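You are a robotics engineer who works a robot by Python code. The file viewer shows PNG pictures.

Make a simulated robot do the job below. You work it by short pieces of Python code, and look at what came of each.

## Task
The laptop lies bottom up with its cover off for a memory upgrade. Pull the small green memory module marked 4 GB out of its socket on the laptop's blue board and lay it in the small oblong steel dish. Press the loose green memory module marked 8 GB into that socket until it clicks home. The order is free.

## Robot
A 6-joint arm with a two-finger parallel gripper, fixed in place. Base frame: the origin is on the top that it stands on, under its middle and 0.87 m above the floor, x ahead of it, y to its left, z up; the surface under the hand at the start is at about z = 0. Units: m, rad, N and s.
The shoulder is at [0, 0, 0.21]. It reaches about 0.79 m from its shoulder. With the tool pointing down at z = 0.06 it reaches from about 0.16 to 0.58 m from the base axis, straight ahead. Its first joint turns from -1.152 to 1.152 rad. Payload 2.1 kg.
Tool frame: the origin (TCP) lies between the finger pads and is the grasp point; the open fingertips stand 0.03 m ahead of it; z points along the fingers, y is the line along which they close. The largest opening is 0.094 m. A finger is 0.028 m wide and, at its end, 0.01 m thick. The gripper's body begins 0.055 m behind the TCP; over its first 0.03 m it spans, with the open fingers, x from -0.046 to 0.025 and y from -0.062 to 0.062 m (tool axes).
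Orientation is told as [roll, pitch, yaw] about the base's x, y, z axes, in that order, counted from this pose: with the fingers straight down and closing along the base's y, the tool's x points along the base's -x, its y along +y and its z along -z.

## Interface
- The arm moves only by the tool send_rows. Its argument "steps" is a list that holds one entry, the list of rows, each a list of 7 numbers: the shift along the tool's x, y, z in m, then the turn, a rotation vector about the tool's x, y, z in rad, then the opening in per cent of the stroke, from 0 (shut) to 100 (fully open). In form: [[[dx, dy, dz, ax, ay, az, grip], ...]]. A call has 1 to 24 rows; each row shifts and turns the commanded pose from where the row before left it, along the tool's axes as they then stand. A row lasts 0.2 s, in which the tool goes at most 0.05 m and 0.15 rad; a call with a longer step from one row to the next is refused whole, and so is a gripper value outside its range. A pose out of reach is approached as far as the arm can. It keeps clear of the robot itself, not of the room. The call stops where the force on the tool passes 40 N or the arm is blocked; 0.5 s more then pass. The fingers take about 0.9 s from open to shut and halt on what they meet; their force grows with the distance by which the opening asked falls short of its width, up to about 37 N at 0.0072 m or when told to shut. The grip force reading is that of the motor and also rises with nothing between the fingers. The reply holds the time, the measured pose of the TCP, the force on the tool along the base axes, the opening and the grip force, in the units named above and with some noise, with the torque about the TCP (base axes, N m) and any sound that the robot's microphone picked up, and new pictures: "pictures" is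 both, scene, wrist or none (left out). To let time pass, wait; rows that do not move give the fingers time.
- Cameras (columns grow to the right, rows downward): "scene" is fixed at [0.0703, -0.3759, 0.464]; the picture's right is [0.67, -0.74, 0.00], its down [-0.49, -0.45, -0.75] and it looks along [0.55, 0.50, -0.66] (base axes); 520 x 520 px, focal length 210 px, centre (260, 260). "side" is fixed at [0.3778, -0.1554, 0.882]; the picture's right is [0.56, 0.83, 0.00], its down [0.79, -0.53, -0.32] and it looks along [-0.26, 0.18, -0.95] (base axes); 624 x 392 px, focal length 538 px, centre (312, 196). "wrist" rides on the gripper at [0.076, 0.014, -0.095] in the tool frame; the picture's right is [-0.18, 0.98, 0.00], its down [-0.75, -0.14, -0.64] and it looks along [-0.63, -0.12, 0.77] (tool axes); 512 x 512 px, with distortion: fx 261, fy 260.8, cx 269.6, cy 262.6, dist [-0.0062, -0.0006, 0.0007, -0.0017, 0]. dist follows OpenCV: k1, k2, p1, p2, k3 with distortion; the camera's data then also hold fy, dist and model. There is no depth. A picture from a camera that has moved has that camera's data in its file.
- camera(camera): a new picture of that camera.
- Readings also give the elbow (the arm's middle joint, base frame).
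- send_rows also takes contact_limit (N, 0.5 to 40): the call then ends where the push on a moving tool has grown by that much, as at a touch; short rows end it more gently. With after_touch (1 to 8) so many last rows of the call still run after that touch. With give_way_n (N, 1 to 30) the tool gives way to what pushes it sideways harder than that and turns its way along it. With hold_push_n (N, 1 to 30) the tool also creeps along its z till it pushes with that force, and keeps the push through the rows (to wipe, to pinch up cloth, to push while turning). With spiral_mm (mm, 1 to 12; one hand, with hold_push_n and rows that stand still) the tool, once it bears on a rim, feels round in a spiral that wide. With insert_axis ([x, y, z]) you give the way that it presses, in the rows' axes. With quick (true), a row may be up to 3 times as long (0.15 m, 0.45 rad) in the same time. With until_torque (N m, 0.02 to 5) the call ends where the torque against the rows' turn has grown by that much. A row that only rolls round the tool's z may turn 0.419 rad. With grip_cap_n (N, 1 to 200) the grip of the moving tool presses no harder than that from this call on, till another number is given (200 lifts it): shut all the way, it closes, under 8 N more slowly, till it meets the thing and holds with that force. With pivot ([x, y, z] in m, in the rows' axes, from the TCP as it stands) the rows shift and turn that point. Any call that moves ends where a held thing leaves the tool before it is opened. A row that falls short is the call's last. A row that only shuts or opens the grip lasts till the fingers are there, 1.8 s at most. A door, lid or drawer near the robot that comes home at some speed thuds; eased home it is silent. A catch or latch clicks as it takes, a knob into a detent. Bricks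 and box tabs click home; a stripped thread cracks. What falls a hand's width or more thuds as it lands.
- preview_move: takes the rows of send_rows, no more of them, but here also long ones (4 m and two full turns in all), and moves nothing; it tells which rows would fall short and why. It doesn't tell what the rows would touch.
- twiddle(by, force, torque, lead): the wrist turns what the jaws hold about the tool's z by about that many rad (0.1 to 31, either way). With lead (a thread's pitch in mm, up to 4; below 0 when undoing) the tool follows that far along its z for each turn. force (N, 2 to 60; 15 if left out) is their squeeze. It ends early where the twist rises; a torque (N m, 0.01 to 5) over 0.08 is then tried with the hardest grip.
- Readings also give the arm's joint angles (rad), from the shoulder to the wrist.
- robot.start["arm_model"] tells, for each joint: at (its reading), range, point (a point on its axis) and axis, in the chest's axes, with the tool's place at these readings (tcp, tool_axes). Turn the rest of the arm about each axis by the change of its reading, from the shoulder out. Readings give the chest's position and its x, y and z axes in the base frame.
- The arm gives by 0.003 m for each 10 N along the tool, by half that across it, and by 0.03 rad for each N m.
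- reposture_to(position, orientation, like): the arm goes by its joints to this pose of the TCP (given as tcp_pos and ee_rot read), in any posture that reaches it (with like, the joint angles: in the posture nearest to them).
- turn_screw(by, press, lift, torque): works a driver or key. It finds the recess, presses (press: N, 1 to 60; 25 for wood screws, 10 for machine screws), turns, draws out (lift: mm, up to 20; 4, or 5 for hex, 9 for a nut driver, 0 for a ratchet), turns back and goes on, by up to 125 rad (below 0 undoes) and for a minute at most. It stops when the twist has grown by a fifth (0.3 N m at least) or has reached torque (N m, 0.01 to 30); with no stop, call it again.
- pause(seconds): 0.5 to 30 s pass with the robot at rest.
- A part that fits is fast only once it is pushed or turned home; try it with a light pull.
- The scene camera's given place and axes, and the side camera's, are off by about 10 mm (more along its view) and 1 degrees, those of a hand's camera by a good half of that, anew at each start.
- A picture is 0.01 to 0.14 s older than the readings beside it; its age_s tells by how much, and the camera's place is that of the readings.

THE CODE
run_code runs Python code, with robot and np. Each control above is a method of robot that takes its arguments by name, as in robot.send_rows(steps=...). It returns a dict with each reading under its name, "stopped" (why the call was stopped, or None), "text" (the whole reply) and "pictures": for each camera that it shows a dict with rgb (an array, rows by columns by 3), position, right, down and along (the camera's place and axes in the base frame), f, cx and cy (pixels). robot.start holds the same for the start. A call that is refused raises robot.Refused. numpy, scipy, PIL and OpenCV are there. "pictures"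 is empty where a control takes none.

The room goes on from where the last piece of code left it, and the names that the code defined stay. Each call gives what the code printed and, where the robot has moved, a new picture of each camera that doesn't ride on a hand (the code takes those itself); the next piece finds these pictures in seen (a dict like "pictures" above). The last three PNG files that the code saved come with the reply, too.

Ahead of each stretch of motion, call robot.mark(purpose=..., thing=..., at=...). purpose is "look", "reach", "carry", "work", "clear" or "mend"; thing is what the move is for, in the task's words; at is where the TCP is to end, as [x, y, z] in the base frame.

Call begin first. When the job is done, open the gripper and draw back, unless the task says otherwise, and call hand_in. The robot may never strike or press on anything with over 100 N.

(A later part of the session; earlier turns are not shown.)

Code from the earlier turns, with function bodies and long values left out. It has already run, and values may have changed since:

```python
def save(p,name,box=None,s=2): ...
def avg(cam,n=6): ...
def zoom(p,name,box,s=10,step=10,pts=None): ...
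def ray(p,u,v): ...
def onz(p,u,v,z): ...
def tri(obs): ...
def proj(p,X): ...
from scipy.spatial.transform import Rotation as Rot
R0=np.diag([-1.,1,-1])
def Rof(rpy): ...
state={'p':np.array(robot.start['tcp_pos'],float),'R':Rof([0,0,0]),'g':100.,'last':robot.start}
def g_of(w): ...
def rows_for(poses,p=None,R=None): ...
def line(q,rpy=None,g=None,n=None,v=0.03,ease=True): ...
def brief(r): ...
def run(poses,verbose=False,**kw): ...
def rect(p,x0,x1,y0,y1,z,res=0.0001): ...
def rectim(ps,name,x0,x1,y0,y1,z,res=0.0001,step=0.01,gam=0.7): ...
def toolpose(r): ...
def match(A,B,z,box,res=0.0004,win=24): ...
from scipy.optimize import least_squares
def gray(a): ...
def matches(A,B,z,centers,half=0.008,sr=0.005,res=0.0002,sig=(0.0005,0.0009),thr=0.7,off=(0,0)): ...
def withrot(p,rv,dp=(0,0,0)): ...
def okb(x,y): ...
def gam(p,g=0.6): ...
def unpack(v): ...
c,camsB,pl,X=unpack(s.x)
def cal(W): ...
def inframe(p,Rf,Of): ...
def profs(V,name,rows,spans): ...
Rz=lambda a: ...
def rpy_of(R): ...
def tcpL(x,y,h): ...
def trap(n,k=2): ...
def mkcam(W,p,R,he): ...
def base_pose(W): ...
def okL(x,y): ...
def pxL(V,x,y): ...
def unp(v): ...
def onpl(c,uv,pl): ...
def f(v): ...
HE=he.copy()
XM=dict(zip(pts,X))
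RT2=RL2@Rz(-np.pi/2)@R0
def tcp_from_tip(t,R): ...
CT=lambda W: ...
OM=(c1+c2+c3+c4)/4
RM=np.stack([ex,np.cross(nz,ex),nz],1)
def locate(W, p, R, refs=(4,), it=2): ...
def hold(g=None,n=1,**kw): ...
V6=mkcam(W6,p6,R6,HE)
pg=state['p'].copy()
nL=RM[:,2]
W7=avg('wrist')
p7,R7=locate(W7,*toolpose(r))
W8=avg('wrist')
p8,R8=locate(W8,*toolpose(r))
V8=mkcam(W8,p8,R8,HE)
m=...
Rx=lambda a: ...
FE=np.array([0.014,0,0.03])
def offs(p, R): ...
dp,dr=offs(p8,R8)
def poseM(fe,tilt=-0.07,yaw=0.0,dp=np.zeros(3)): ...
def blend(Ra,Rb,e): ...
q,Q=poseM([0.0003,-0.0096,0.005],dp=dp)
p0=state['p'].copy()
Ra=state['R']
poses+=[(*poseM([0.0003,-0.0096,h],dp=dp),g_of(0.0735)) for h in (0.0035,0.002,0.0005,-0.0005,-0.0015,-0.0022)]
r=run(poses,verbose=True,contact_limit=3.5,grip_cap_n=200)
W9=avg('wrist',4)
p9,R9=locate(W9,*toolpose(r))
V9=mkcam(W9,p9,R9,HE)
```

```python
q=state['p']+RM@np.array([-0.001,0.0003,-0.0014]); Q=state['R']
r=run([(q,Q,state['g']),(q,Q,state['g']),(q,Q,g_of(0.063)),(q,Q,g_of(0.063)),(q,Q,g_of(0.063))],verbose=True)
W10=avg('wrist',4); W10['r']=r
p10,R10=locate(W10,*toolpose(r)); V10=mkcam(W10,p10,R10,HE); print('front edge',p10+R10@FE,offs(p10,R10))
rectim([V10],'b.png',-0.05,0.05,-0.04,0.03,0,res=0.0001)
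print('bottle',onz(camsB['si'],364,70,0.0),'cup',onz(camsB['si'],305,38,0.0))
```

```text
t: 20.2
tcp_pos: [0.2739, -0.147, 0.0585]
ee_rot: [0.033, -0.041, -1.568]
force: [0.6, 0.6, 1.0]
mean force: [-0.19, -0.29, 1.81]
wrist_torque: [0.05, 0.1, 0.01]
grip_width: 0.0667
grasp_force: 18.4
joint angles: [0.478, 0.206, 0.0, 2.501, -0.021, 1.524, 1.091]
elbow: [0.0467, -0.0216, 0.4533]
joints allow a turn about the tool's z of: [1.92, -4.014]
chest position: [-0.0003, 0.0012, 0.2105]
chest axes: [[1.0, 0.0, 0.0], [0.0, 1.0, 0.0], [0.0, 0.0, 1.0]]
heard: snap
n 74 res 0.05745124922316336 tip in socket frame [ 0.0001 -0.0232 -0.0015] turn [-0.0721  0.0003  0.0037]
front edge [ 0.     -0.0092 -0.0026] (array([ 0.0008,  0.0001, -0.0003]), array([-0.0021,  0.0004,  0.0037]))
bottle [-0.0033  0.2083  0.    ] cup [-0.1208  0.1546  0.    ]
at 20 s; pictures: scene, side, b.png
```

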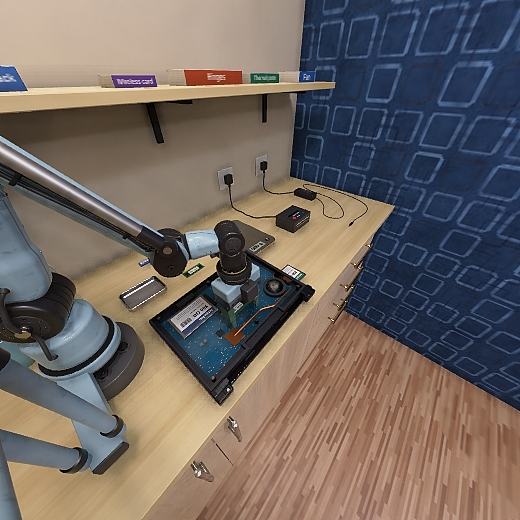

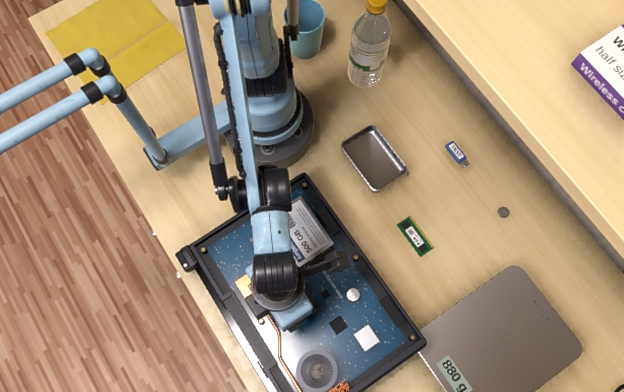

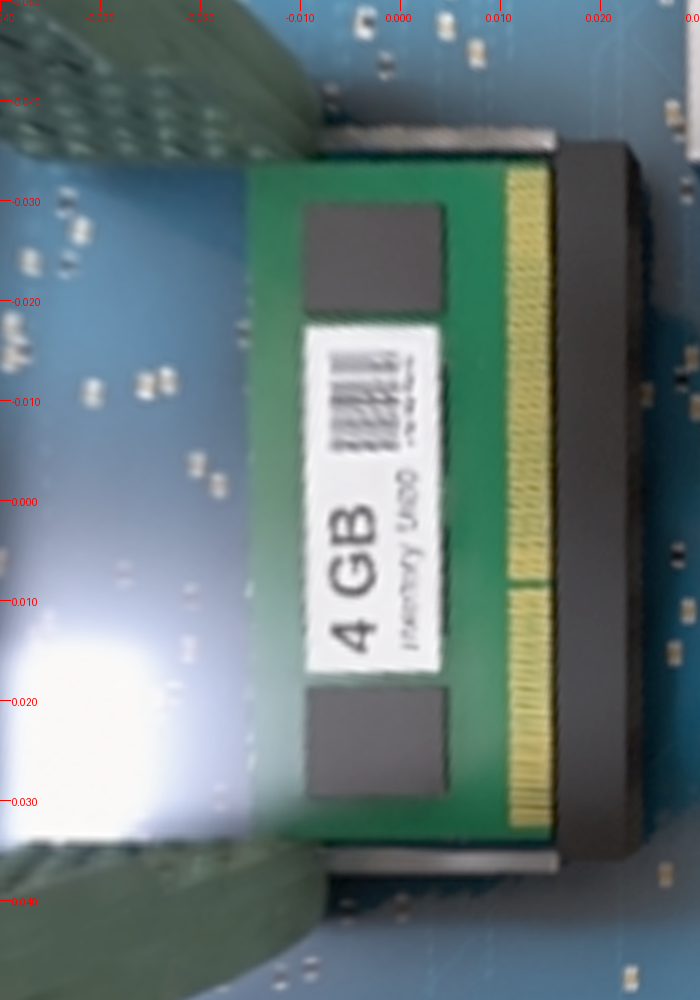

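```python
pg=state['p'].copy(); RG=state['R'].copy(); gG=g_of(0.0598)
robot.mark(purpose='work',thing='memory module marked 4 GB',at=[float(v) for v in pg+nL*0.012])
r=run([(pg+nL*h,RG,gG) for h in (0.0,0.001,0.002,0.0035,0.005,0.007,0.0095,0.012)],verbose=True)
W11=avg('wrist',4); W11['r']=r
p11,R11=locate(W11,*toolpose(r)); V11=mkcam(W11,p11,R11,HE)
zoom(gam(W11),'a.png',(160,80,380,250),6)
```

```text
t: 22.2
tcp_pos: [0.2722, -0.1477, 0.0697]
ee_rot: [0.038, -0.034, -1.569]
force: [-0.4, 0.2, 0.1]
wrist_torque: [-0.01, 0.0, -0.02]
grip_width: 0.0663
grasp_force: 36.1
joint angles: [0.485, 0.159, 0.0, 2.443, -0.012, 1.52, 1.082]
elbow: [0.0372, -0.0166, 0.4595]
joints allow a turn about the tool's z of: [1.92, -4.014]
chest position: [-0.0003, 0.0012, 0.2105]
chest axes: [[1.0, 0.0, 0.0], [0.0, 1.0, 0.0], [0.0, 0.0, 1.0]]
heard: pop
n 80 res 0.04422828570511683 tip in socket frame [-0.0001 -0.0233  0.0096] turn [-0.0665 -0.0063  0.0036]
at 22 s; pictures: scene, side, a.png
```

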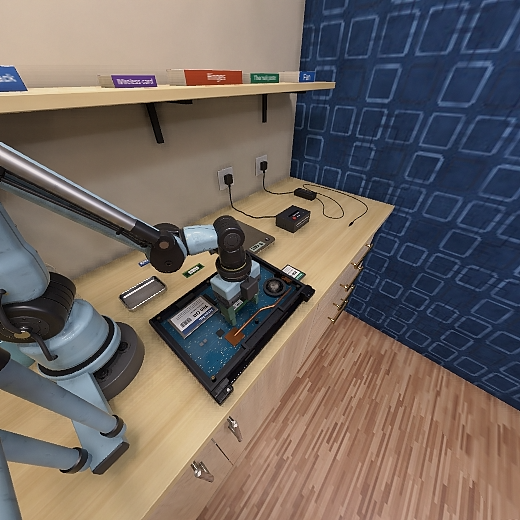

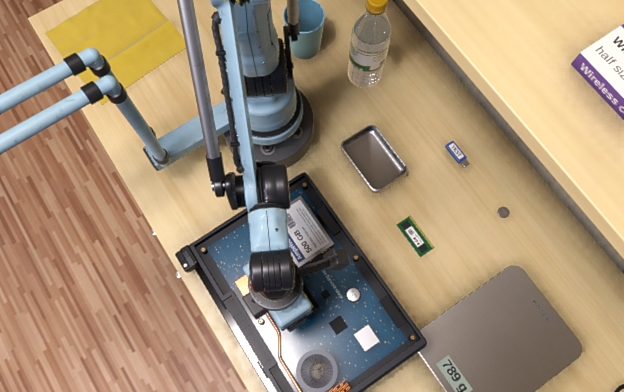

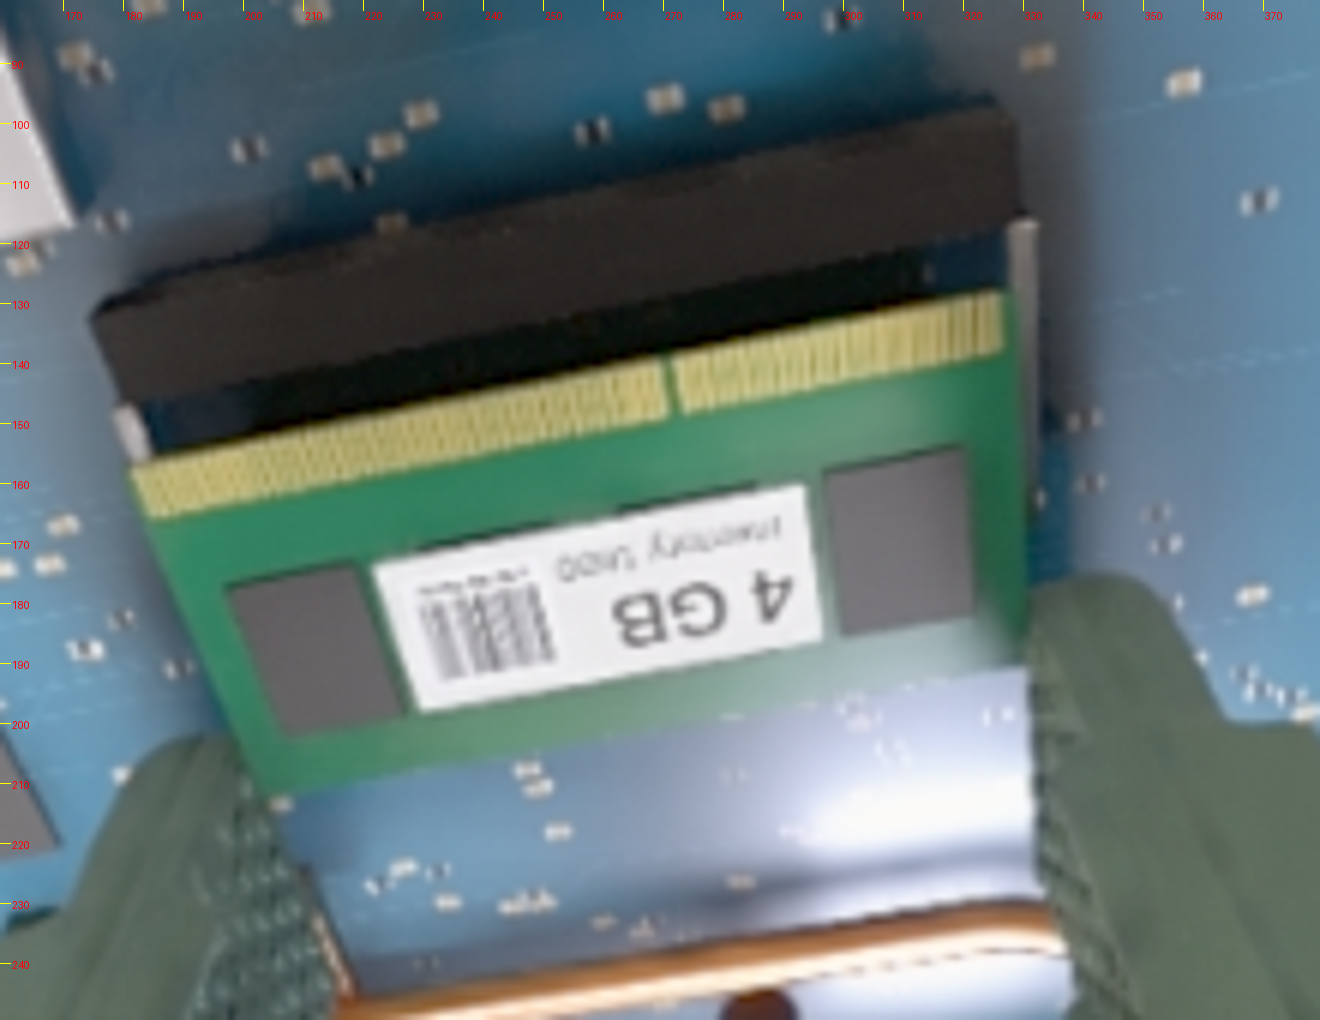

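```python
MC=np.array([[-.0338,-.015,0],[-.0338,.015,0],[.0338,.015,0],[.0338,-.015,0]])
LC=np.array([RM.T@(XM[k]-OM) for k in('l1','l2','l3','l4')]); print(LC)
def pnp(V,P,U,x0):
    g=lambda v:(proj(V,P@Rot.from_rotvec(v[:3]).as_matrix().T+v[3:])-np.array(U)).ravel()
    s=least_squares(g,x0,x_scale=0.001); return s.x,np.std(s.fun)
x,e=pnp(V11,np.vstack([MC,LC]),[(202.8,212.2),(179.8,157),(328.7,127.3),(330.7,190.3),(229.3,198.3),(221.3,173.3),(293.6,160),(296.7,185.8)],[0,0,0,0,0,.011]); print(x,e,p11+R11@FE)
def poseB(fe,tilt=-0.07,yaw=0.0):
    R=Rz(yaw)@Rx(tilt)@Rz(-np.pi/2)@R0
    return np.array(fe)-R@FE,R
from scipy.interpolate import CubicSpline
def path(pts,Q,g,n,k=2):
    P=np.array([state['p']]+list(pts)); d=np.r_[0,np.cumsum(np.linalg.norm(np.diff(P,axis=0),axis=1))]
    from scipy.interpolate import PchipInterpolator
    cs=PchipInterpolator(d/d[-1],P); Ra=state['R']; g0=state['g']
    return [(cs(e),blend(Ra,Q,e),g0+(g-g0)*e) for e in trap(n,k)]
q,Q=poseB([0.150,0.121,0.040]); p0=state['p']
poses=path([p0+[-0.002,0.008,0.03],[0.235,-0.02,0.125],[0.16,0.095,0.10],q],Q,gG,14,3)
pv=robot.preview_move(steps=[rows_for(poses+[(*poseB([0.150,0.121,0.002]),gG)])])['text']; print(pv)
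if 'every row is in reach' in pv:
    robot.mark(purpose='carry',thing='memory module marked 4 GB',at=[float(v) for v in poseB([0.150,0.121,0.003])[0]])
    r=run(poses,verbose=True)
    W12=avg('wrist',4); W12['r']=r; W12['cmd']=(state['p'].copy(),state['R'].copy())
    save(W12,'w.png')
```

```text
[[-0.0172 -0.0089  0.0013]
 [-0.0172  0.0046  0.0013]
 [ 0.0173  0.0047  0.0013]
 [ 0.0173 -0.0089  0.0013]]
[-0.0049 -0.0032  0.0007 -0.0002 -0.0002  0.0107] 0.23374520324800901 [-0.0001 -0.0093  0.0087]
every row is in reach
t: 25.4
tcp_pos: [0.1497, 0.1097, 0.0703]
ee_rot: [0.0, -0.073, -1.574]
force: [0.4, 0.3, -0.8]
wrist_torque: [0.01, -0.03, 0.02]
grip_width: 0.0663
grasp_force: 35.5
joint angles: [-0.691, -0.311, 0.0, 2.386, -0.056, 1.618, 2.264]
elbow: [-0.0561, -0.0497, 0.4477]
joints allow a turn about the tool's z of: [0.698, -5.236]
chest position: [-0.0003, 0.0012, 0.2105]
chest axes: [[1.0, 0.0, 0.0], [0.0, 1.0, 0.0], [0.0, 0.0, 1.0]]
at 25 s; pictures: scene, side, w.png
```

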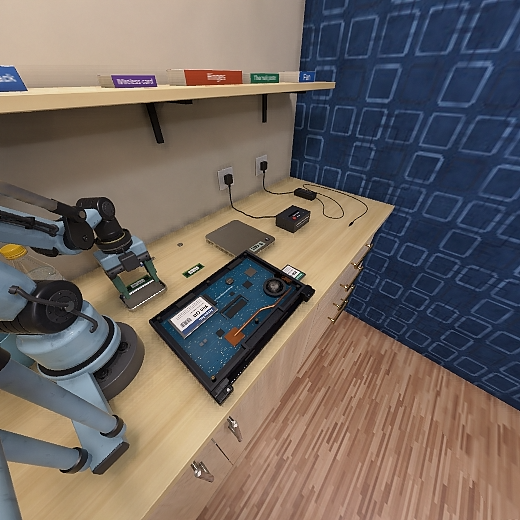

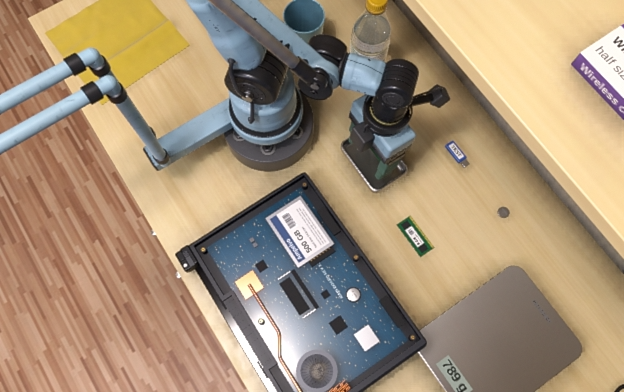

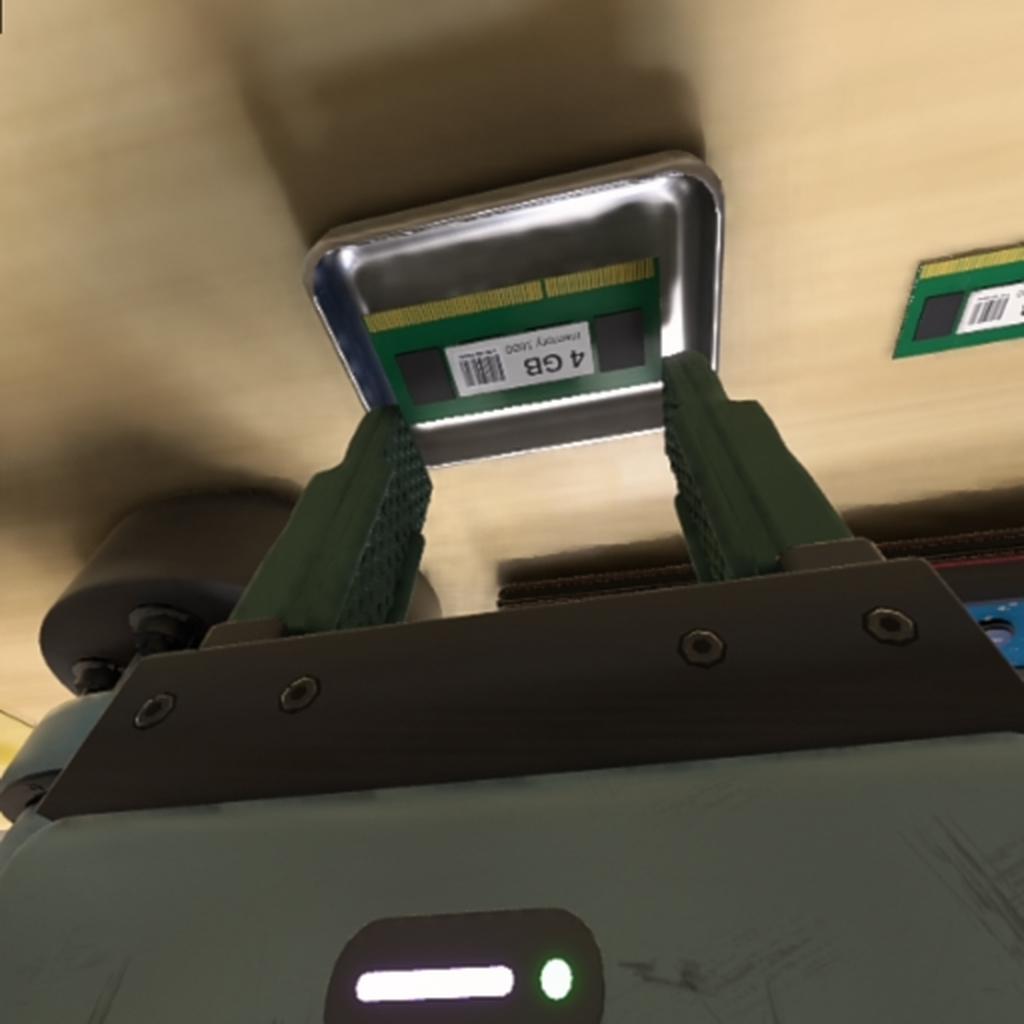

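```python
bp=base_pose(W12); V12=mkcam(W12,*bp,HE); print(bp[0]+bp[1]@FE)
rectim([V12,camsB['si']],'a.png',0.085,0.215,0.07,0.17,0.018,res=0.00013)
rectim([V12],'b.png',0.25,0.32,0.07,0.13,0.0025,res=0.0001)
SI12=avg('side',4); q_=dict(camsB['si']); q_['rgb']=SI12['rgb']; q0=dict(camsB['si'])
rectim([inframe(q_,RM,OM),inframe(q0,RM,OM)],'c.png',-0.06,0.06,-0.04,0.04,0,res=0.00013)
```

```text
[0.1499 0.1212 0.0397]
at 25 s; pictures: a.png, b.png, c.png
```

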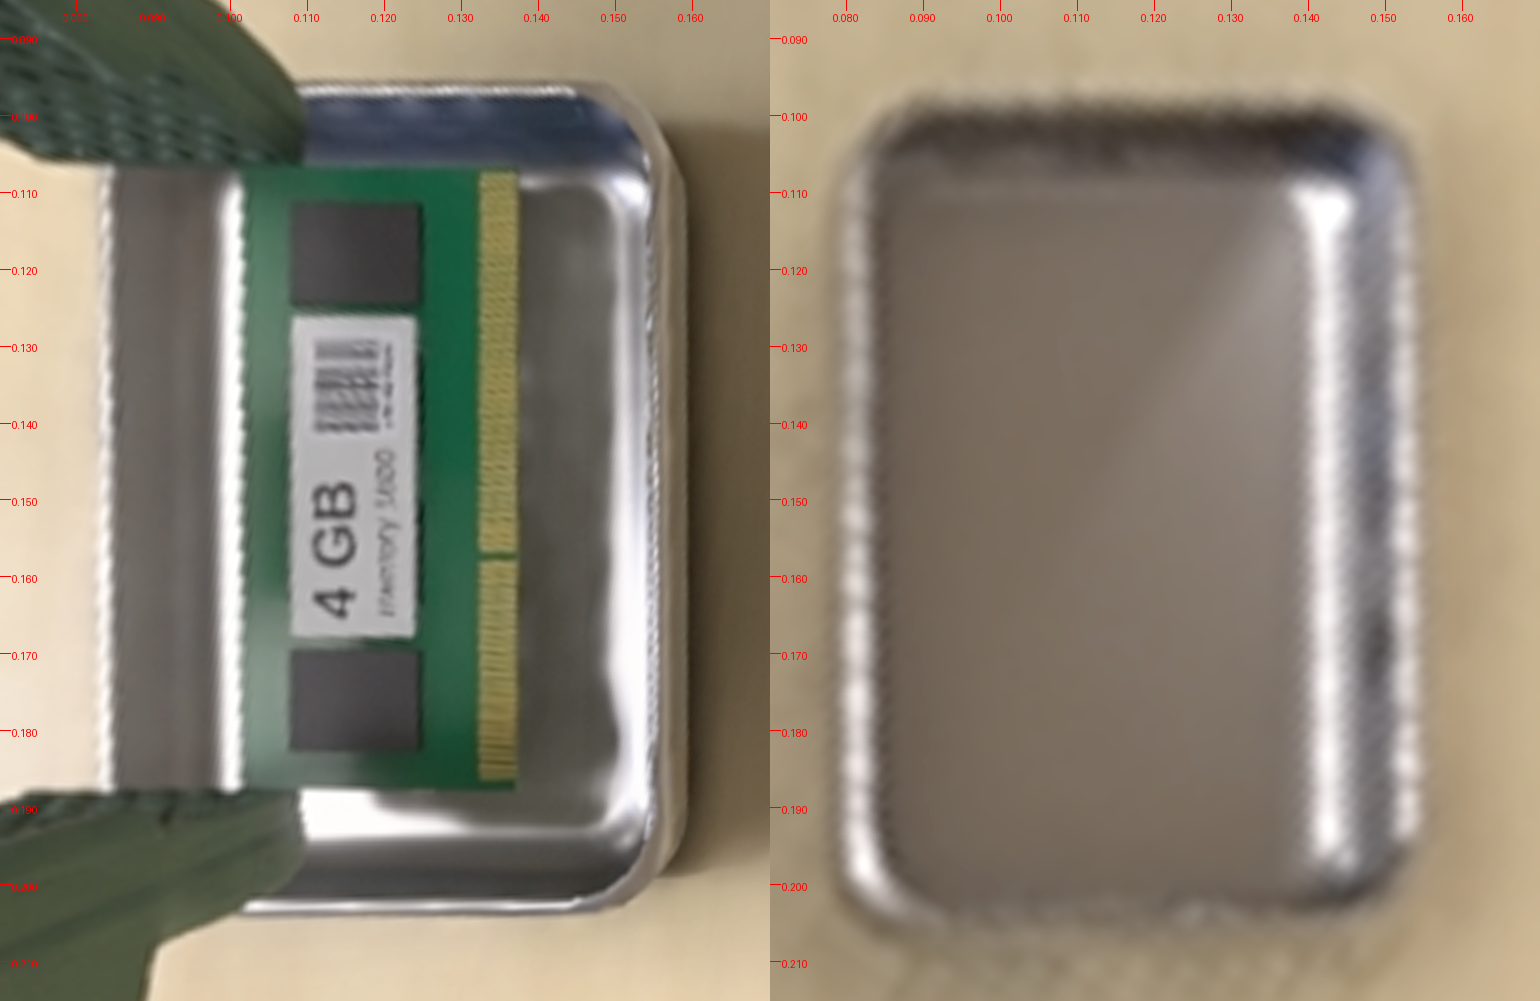

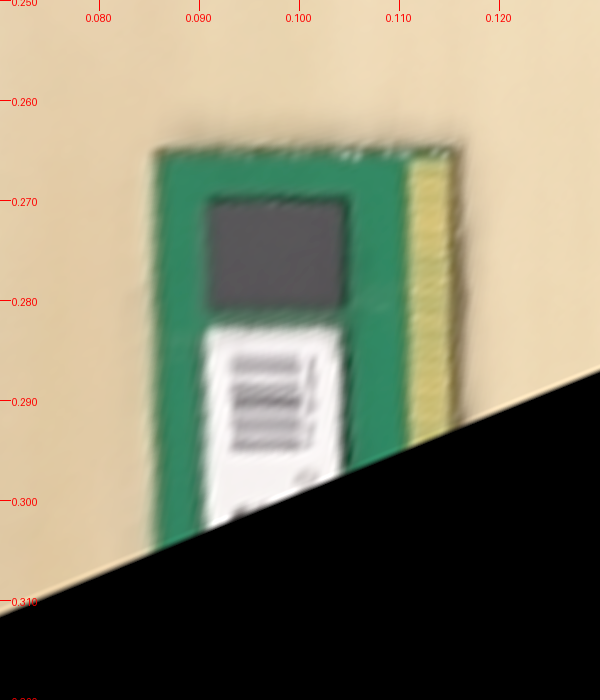

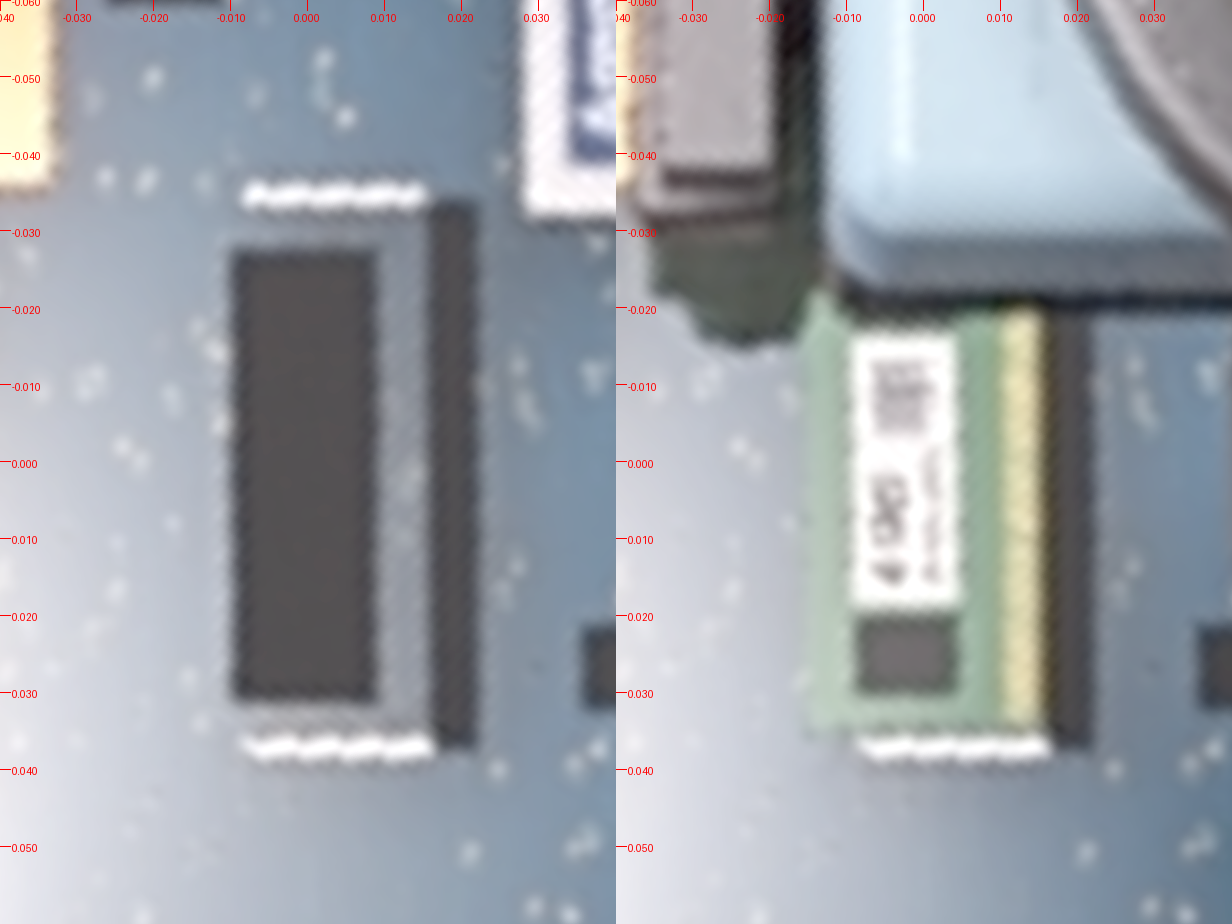

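```python
r=run([(*poseB([0.1497,0.1212,z]),gG) for z in (0.034,0.024,0.015,0.010)])
r=run([(*poseB([0.1497,0.1212,z]),gG) for z in (0.008,0.0065,0.005,0.004,0.003,0.002,0.001)],verbose=True,contact_limit=3.5)
W13=avg('wrist',3); W13['r']=r
p,R=toolpose(r); print(p+R@FE)
save(W13,'w.png')
```

```text
{'t': 26.6, 'tcp_pos': [0.15, 0.11, 0.0416], 'ee_rot': [-0.001, -0.074, -1.572], 'force': [-0.1, -0.3, -0.4], 'wrist_torque': [0.01, -0.02, -0.03], 'grip_width': 0.0663, 'grasp_force': 36.1, 'stopped': None}
t: 28.3
tcp_pos: [0.149, 0.1105, 0.035]
ee_rot: [-0.001, -0.074, -1.572]
force: [0.0, 0.1, 0.2]
wrist_torque: [0.0, -0.02, 0.01]
grip_width: 0.0663
grasp_force: 35.7
joint angles: [-0.696, -0.017, 0.0, 2.735, -0.056, 1.618, 2.267]
elbow: [-0.0035, -0.0044, 0.4606]
joints allow a turn about the tool's z of: [0.698, -5.236]
chest position: [-0.0003, 0.0012, 0.2105]
chest axes: [[1.0, 0.0, 0.0], [0.0, 1.0, 0.0], [0.0, 0.0, 1.0]]
stopped in row 6: the force on the tool changed by as much as was asked; the commanded pose now lies on the row's line, as far along as the tool got
[0.149  0.1222 0.004 ]
at 28 s; pictures: scene, side, w.png
```

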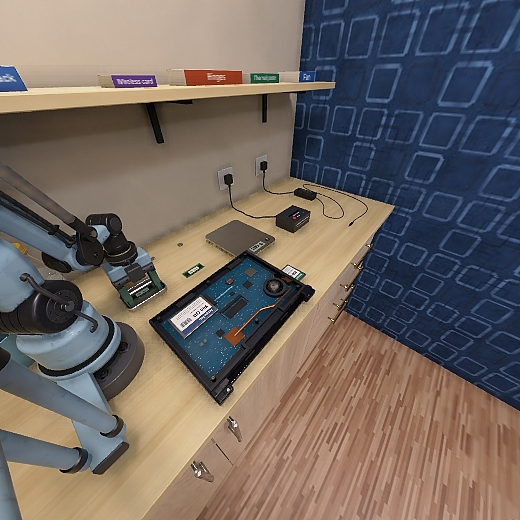

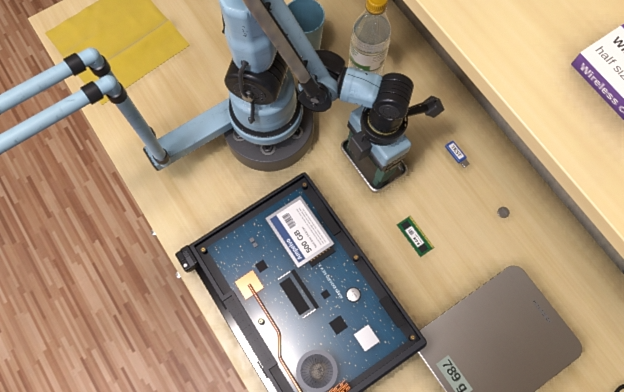

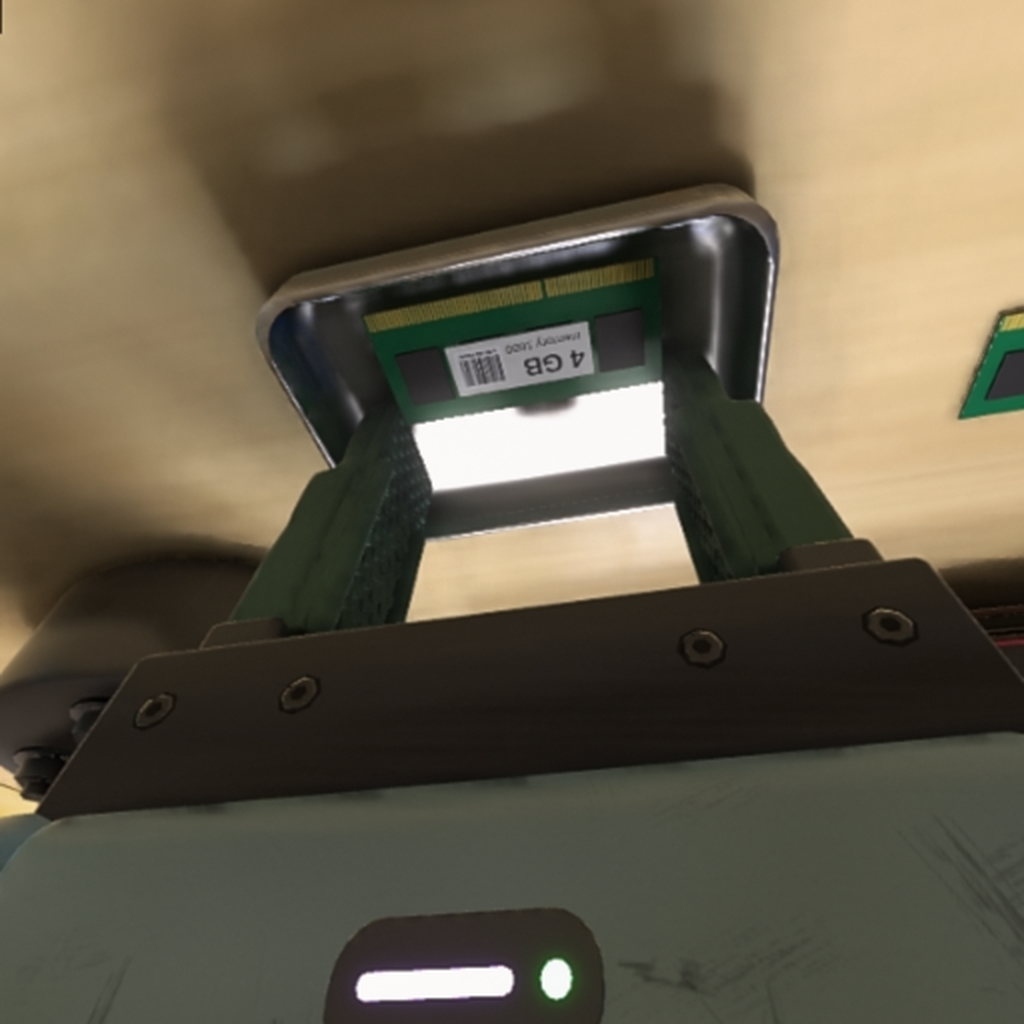

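```python
state['p']=poseB([0.1497,0.1212,0.004])[0]
go=g_of(0.071)
robot.mark(purpose='clear',thing='memory module marked 4 GB',at=[float(v) for v in poseB([0.1497,0.1212,0.032])[0]])
r=run([(state['p'].copy(),state['R'],go)]*2+[(*poseB([0.1497,0.1212,z]),go) for z in (0.008,0.018,0.032)])
q,Q=poseB([0.299,0.0907,0.012]); p0=state['p']
robot.mark(purpose='reach',thing='memory module marked 8 GB',at=[float(v) for v in poseB([0.299,0.0907,0.001])[0]])
r=run(path([p0+[0.05,-0.008,0.006],q+[-0.03,0.004,0.015],q],Q,g_of(0.076),8,2),verbose=True)
W14=avg('wrist',4); W14['r']=r; W14['cmd']=(state['p'].copy(),state['R'].copy())
save(W14,'w.png')
bp=base_pose(W14); V14=mkcam(W14,*bp,HE); print(bp[0]+bp[1]@FE)
rectim([V14],'b.png',0.25,0.35,0.06,0.13,0.0025,res=0.0001)
zoom(gam(W14),'a.png',(160,80,380,250),6)
```

```text
{'t': 30.1, 'tcp_pos': [0.1502, 0.1098, 0.0626], 'ee_rot': [0.001, -0.074, -1.574], 'force': [-0.1, 0.1, -0.2], 'wrist_torque': [-0.03, 0.01, 0.0], 'grip_width': 0.0713, 'grasp_force': 0.1, 'stopped': None}
t: 32.1
tcp_pos: [0.2992, 0.0782, 0.0416]
ee_rot: [-0.003, -0.071, -1.574]
force: [0.5, 0.8, 0.1]
wrist_torque: [0.0, 0.01, -0.02]
grip_width: 0.0743
grasp_force: 0.2
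joint angles: [-0.302, 0.318, 0.0, 2.569, -0.068, 1.595, 1.873]
elbow: [0.0765, 0.0218, 0.4441]
joints allow a turn about the tool's z of: [1.047, -4.887]
chest position: [-0.0003, 0.0012, 0.2105]
chest axes: [[1.0, 0.0, 0.0], [0.0, 1.0, 0.0], [0.0, 0.0, 1.0]]
[0.299  0.0904 0.0113]
at 32 s; pictures: scene, side, w.png, b.png, a.png
```

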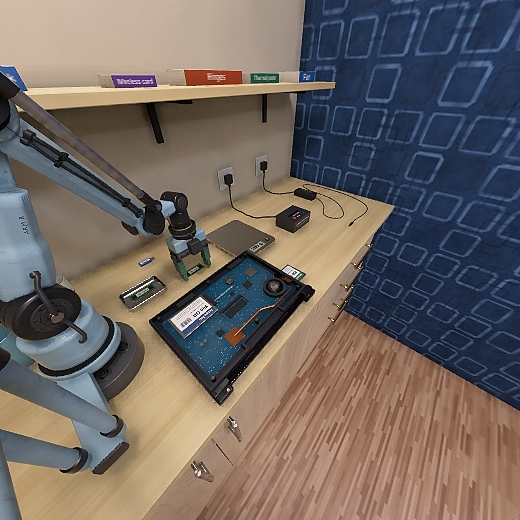

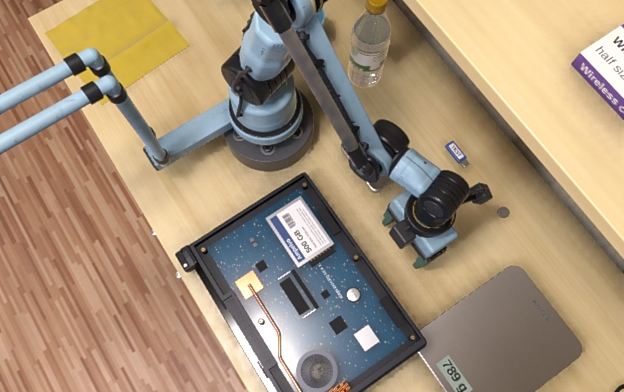

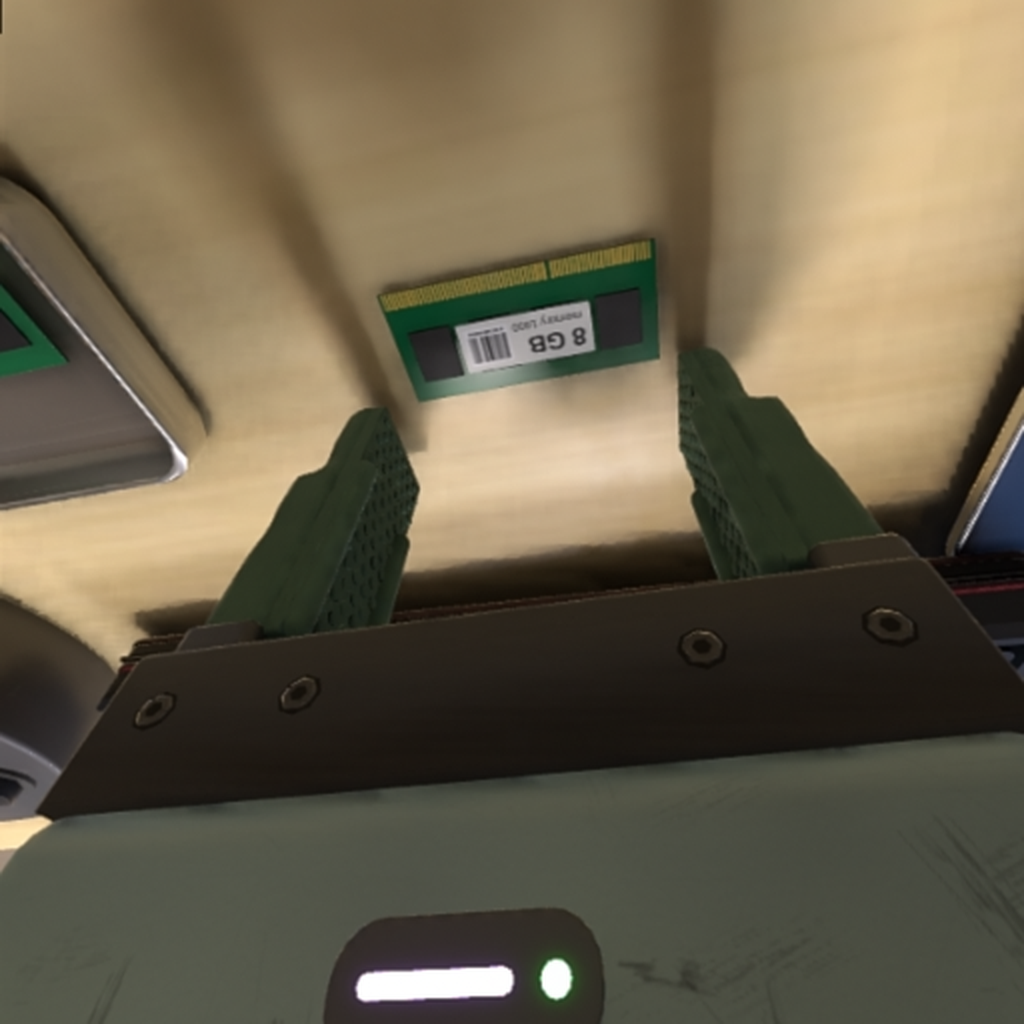

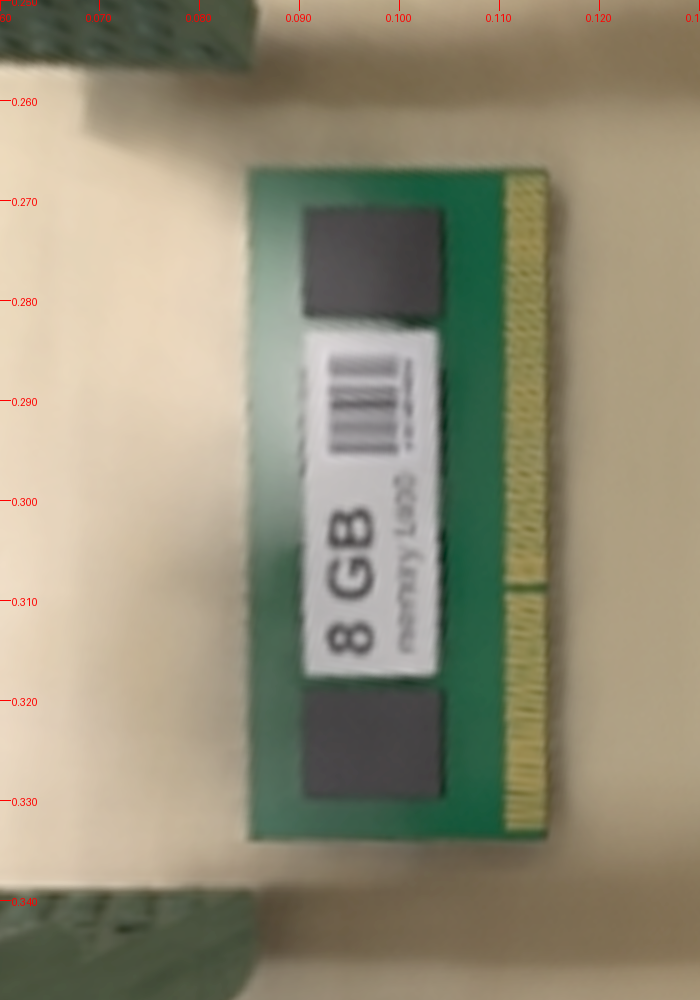

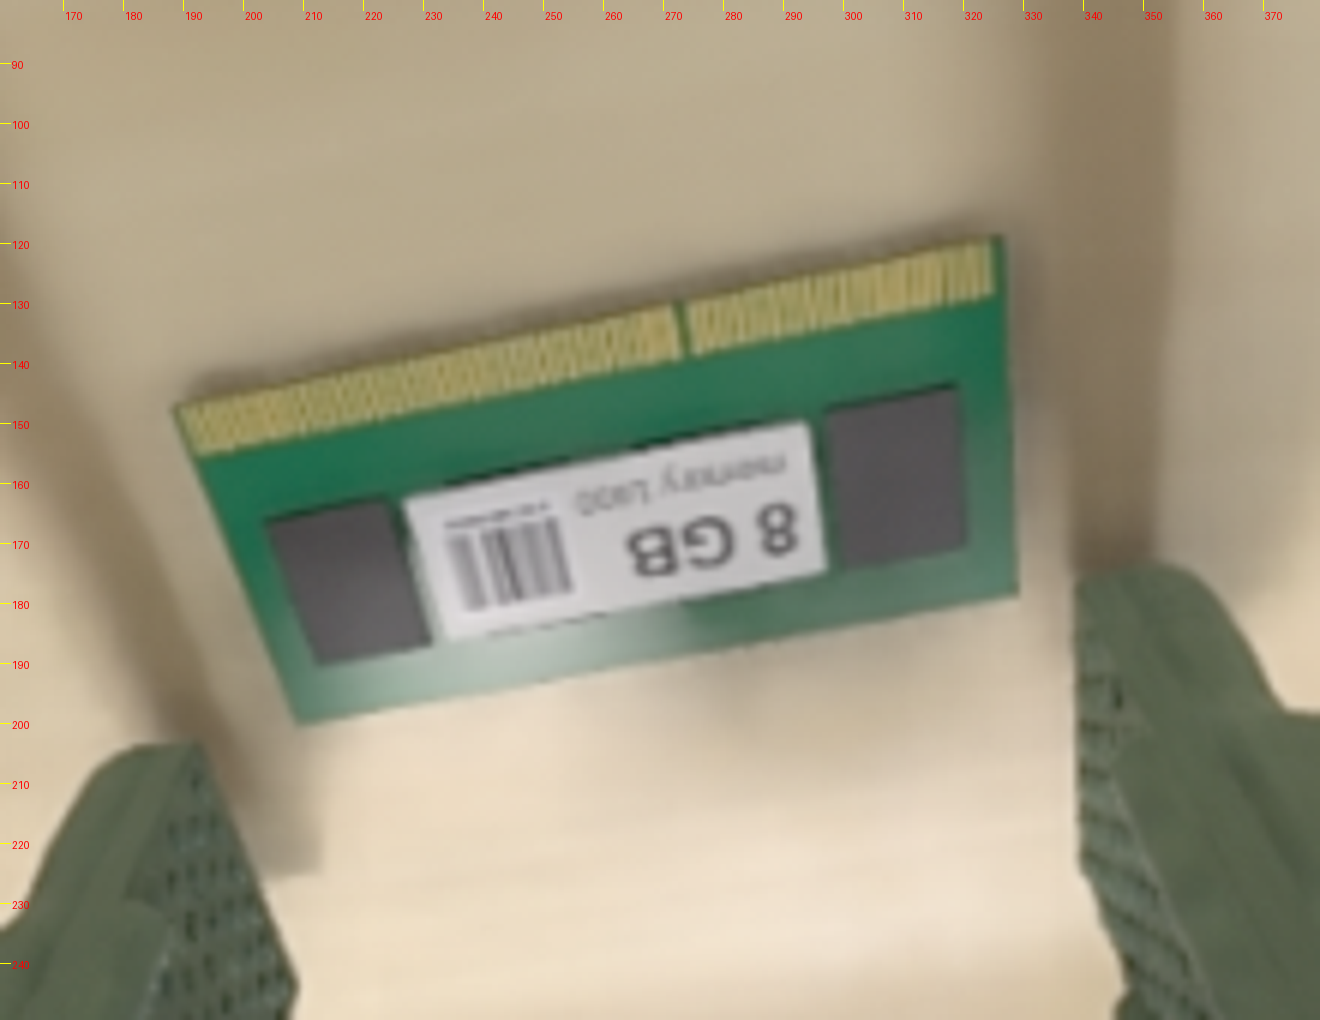

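```python
x,e=pnp(V14,np.vstack([MC,LC]),[(208.8,200.2),(188.2,146.9),(326.6,118.5),(329.2,178.5),(234,186.3),(226.8,162.5),(294.2,149.6),(297.3,174.3)],[0,0,0,.3,.1,.002]); print(x,e)
gx,gy=0.3003,0.0902
r=run([(*poseB([gx,gy,z]),state['g']) for z in (0.009,0.006,0.004,0.0025,0.0015,0.0005,-0.0005,-0.0015,-0.0025)],verbose=True,contact_limit=3.5)
W15=avg('wrist',4); W15['r']=r
p,R=toolpose(r); print(p+R@FE); V15=mkcam(W15,p,R,HE)
rectim([V15],'b.png',0.25,0.35,0.06,0.13,(p+R@FE)[2]+0.0017,res=0.0001)
```

```text
[-0.0036  0.0061 -0.0037  0.3003  0.0993  0.0011] 0.24408910216101137
t: 34.4
tcp_pos: [0.3007, 0.0778, 0.031]
ee_rot: [-0.001, -0.071, -1.574]
force: [0.1, -0.6, -0.8]
wrist_torque: [0.0, 0.0, -0.01]
grip_width: 0.0743
grasp_force: 0.0
joint angles: [-0.298, 0.367, 0.0, 2.62, -0.068, 1.593, 1.871]
elbow: [0.0857, 0.026, 0.445]
joints allow a turn about the tool's z of: [1.047, -4.887]
chest position: [-0.0003, 0.0012, 0.2105]
chest axes: [[1.0, 0.0, 0.0], [0.0, 1.0, 0.0], [0.0, 0.0, 1.0]]
stopped in row 9: the force on the tool changed by as much as was asked; the commanded pose now lies on the row's line, as far along as the tool got
[0.3007 0.0896 0.0001]
at 34 s; pictures: scene, side, b.png
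```

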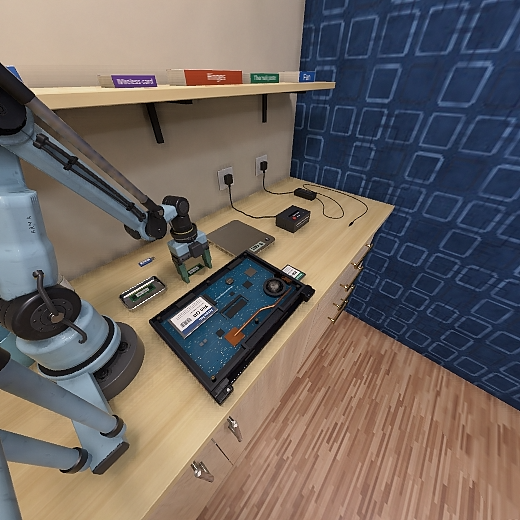

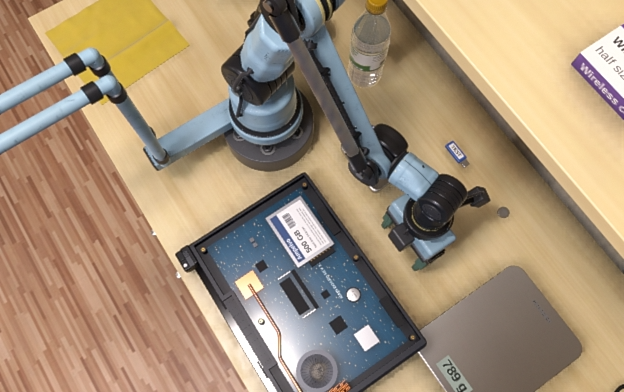

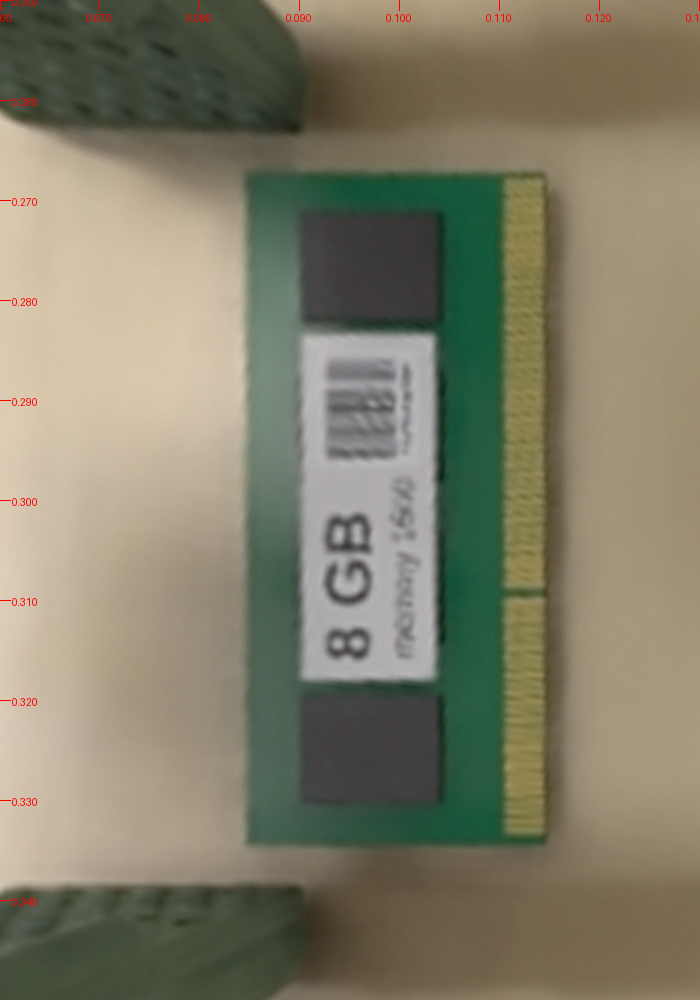

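```python
state['p']=poseB([gx,gy,0.0003])[0]
g8=g_of(0.0615)
r=hold(g8,3)
if 0.064<r['grip_width']<0.0685 and r['grasp_force']>15:
    q,Q=poseM([0.0,-0.0102,0.008],dp=np.array([0.0005,0,-0.0005]))
    robot.mark(purpose='carry',thing='memory module marked 8 GB',at=[float(v) for v in q])
    r=run([(*poseB([gx,gy,z]),g8) for z in (0.003,0.009)])
    if 0.064<r['grip_width']<0.0685 and r['grasp_force']>15:
        p0=state['p']
        poses=path([p0+[-0.002,-0.01,0.045],[0.292,0.02,0.112],[0.28,-0.10,0.105],q],Q,g8,14,3)
        print(np.array([p+R@FE for p,R,_ in poses]))
        r=run(poses,verbose=True)
        W16=avg('wrist',4); W16['r']=r
        p16,R16=locate(W16,*toolpose(r)); V16=mkcam(W16,p16,R16,HE); print('front edge',p16+R16@FE,offs(p16,R16))
        zoom(gam(W16),'a.png',(160,80,380,250),6)
```

```text
{'t': 35.7, 'tcp_pos': [0.3007, 0.0778, 0.031], 'ee_rot': [-0.001, -0.071, -1.574], 'force': [-0.6, -0.7, -0.3], 'wrist_torque': [-0.01, -0.03, 0.04], 'grip_width': 0.0667, 'grasp_force': 22.4, 'stopped': None}
{'t': 36.6, 'tcp_pos': [0.3, 0.0781, 0.0398], 'ee_rot': [-0.001, -0.071, -1.574], 'force': [-0.9, -1.0, -0.8], 'wrist_torque': [-0.03, -0.04, -0.01], 'grip_width': 0.0667, 'grasp_force': 22.0, 'stopped': None}
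[[ 0.3002  0.09    0.0166]
 [ 0.2998  0.0881  0.0308]
 [ 0.2989  0.0829  0.0486]
 [ 0.2969  0.0693  0.0662]
 [ 0.2937  0.044   0.0793]
 [ 0.291   0.0193  0.0812]
 [ 0.2885 -0.0065  0.0806]
 [ 0.2862 -0.0332  0.0793]
 [ 0.2838 -0.0593  0.0774]
 [ 0.2812 -0.0836  0.0749]
 [ 0.2784 -0.1054  0.0669]
 [ 0.2762 -0.1206  0.054 ]
 [ 0.2747 -0.1303  0.0441]
 [ 0.2739 -0.1351  0.0391]]
t: 39.8
tcp_pos: [0.2726, -0.1474, 0.0683]
ee_rot: [0.03, -0.039, -1.574]
force: [0.6, 0.3, -0.2]
wrist_torque: [0.02, 0.02, 0.03]
grip_width: 0.0667
grasp_force: 22.0
joint angles: [0.485, 0.162, 0.0, 2.445, -0.019, 1.525, 1.087]
elbow: [0.0352, -0.0183, 0.4594]
joints allow a turn about the tool's z of: [1.92, -4.014]
chest position: [-0.0003, 0.0012, 0.2105]
chest axes: [[1.0, 0.0, 0.0], [0.0, 1.0, 0.0], [0.0, 0.0, 1.0]]
n 77 res 0.051216955563575084 tip in socket frame [-0.0008 -0.0242  0.0091] turn [-0.0688  0.0002 -0.0013]
front edge [-0.0007 -0.0103  0.0081] (array([-0.0002, -0.0001, -0.0004]), array([ 0.0012,  0.0002, -0.0014]))
at 40 s; pictures: scene, side, a.png
```

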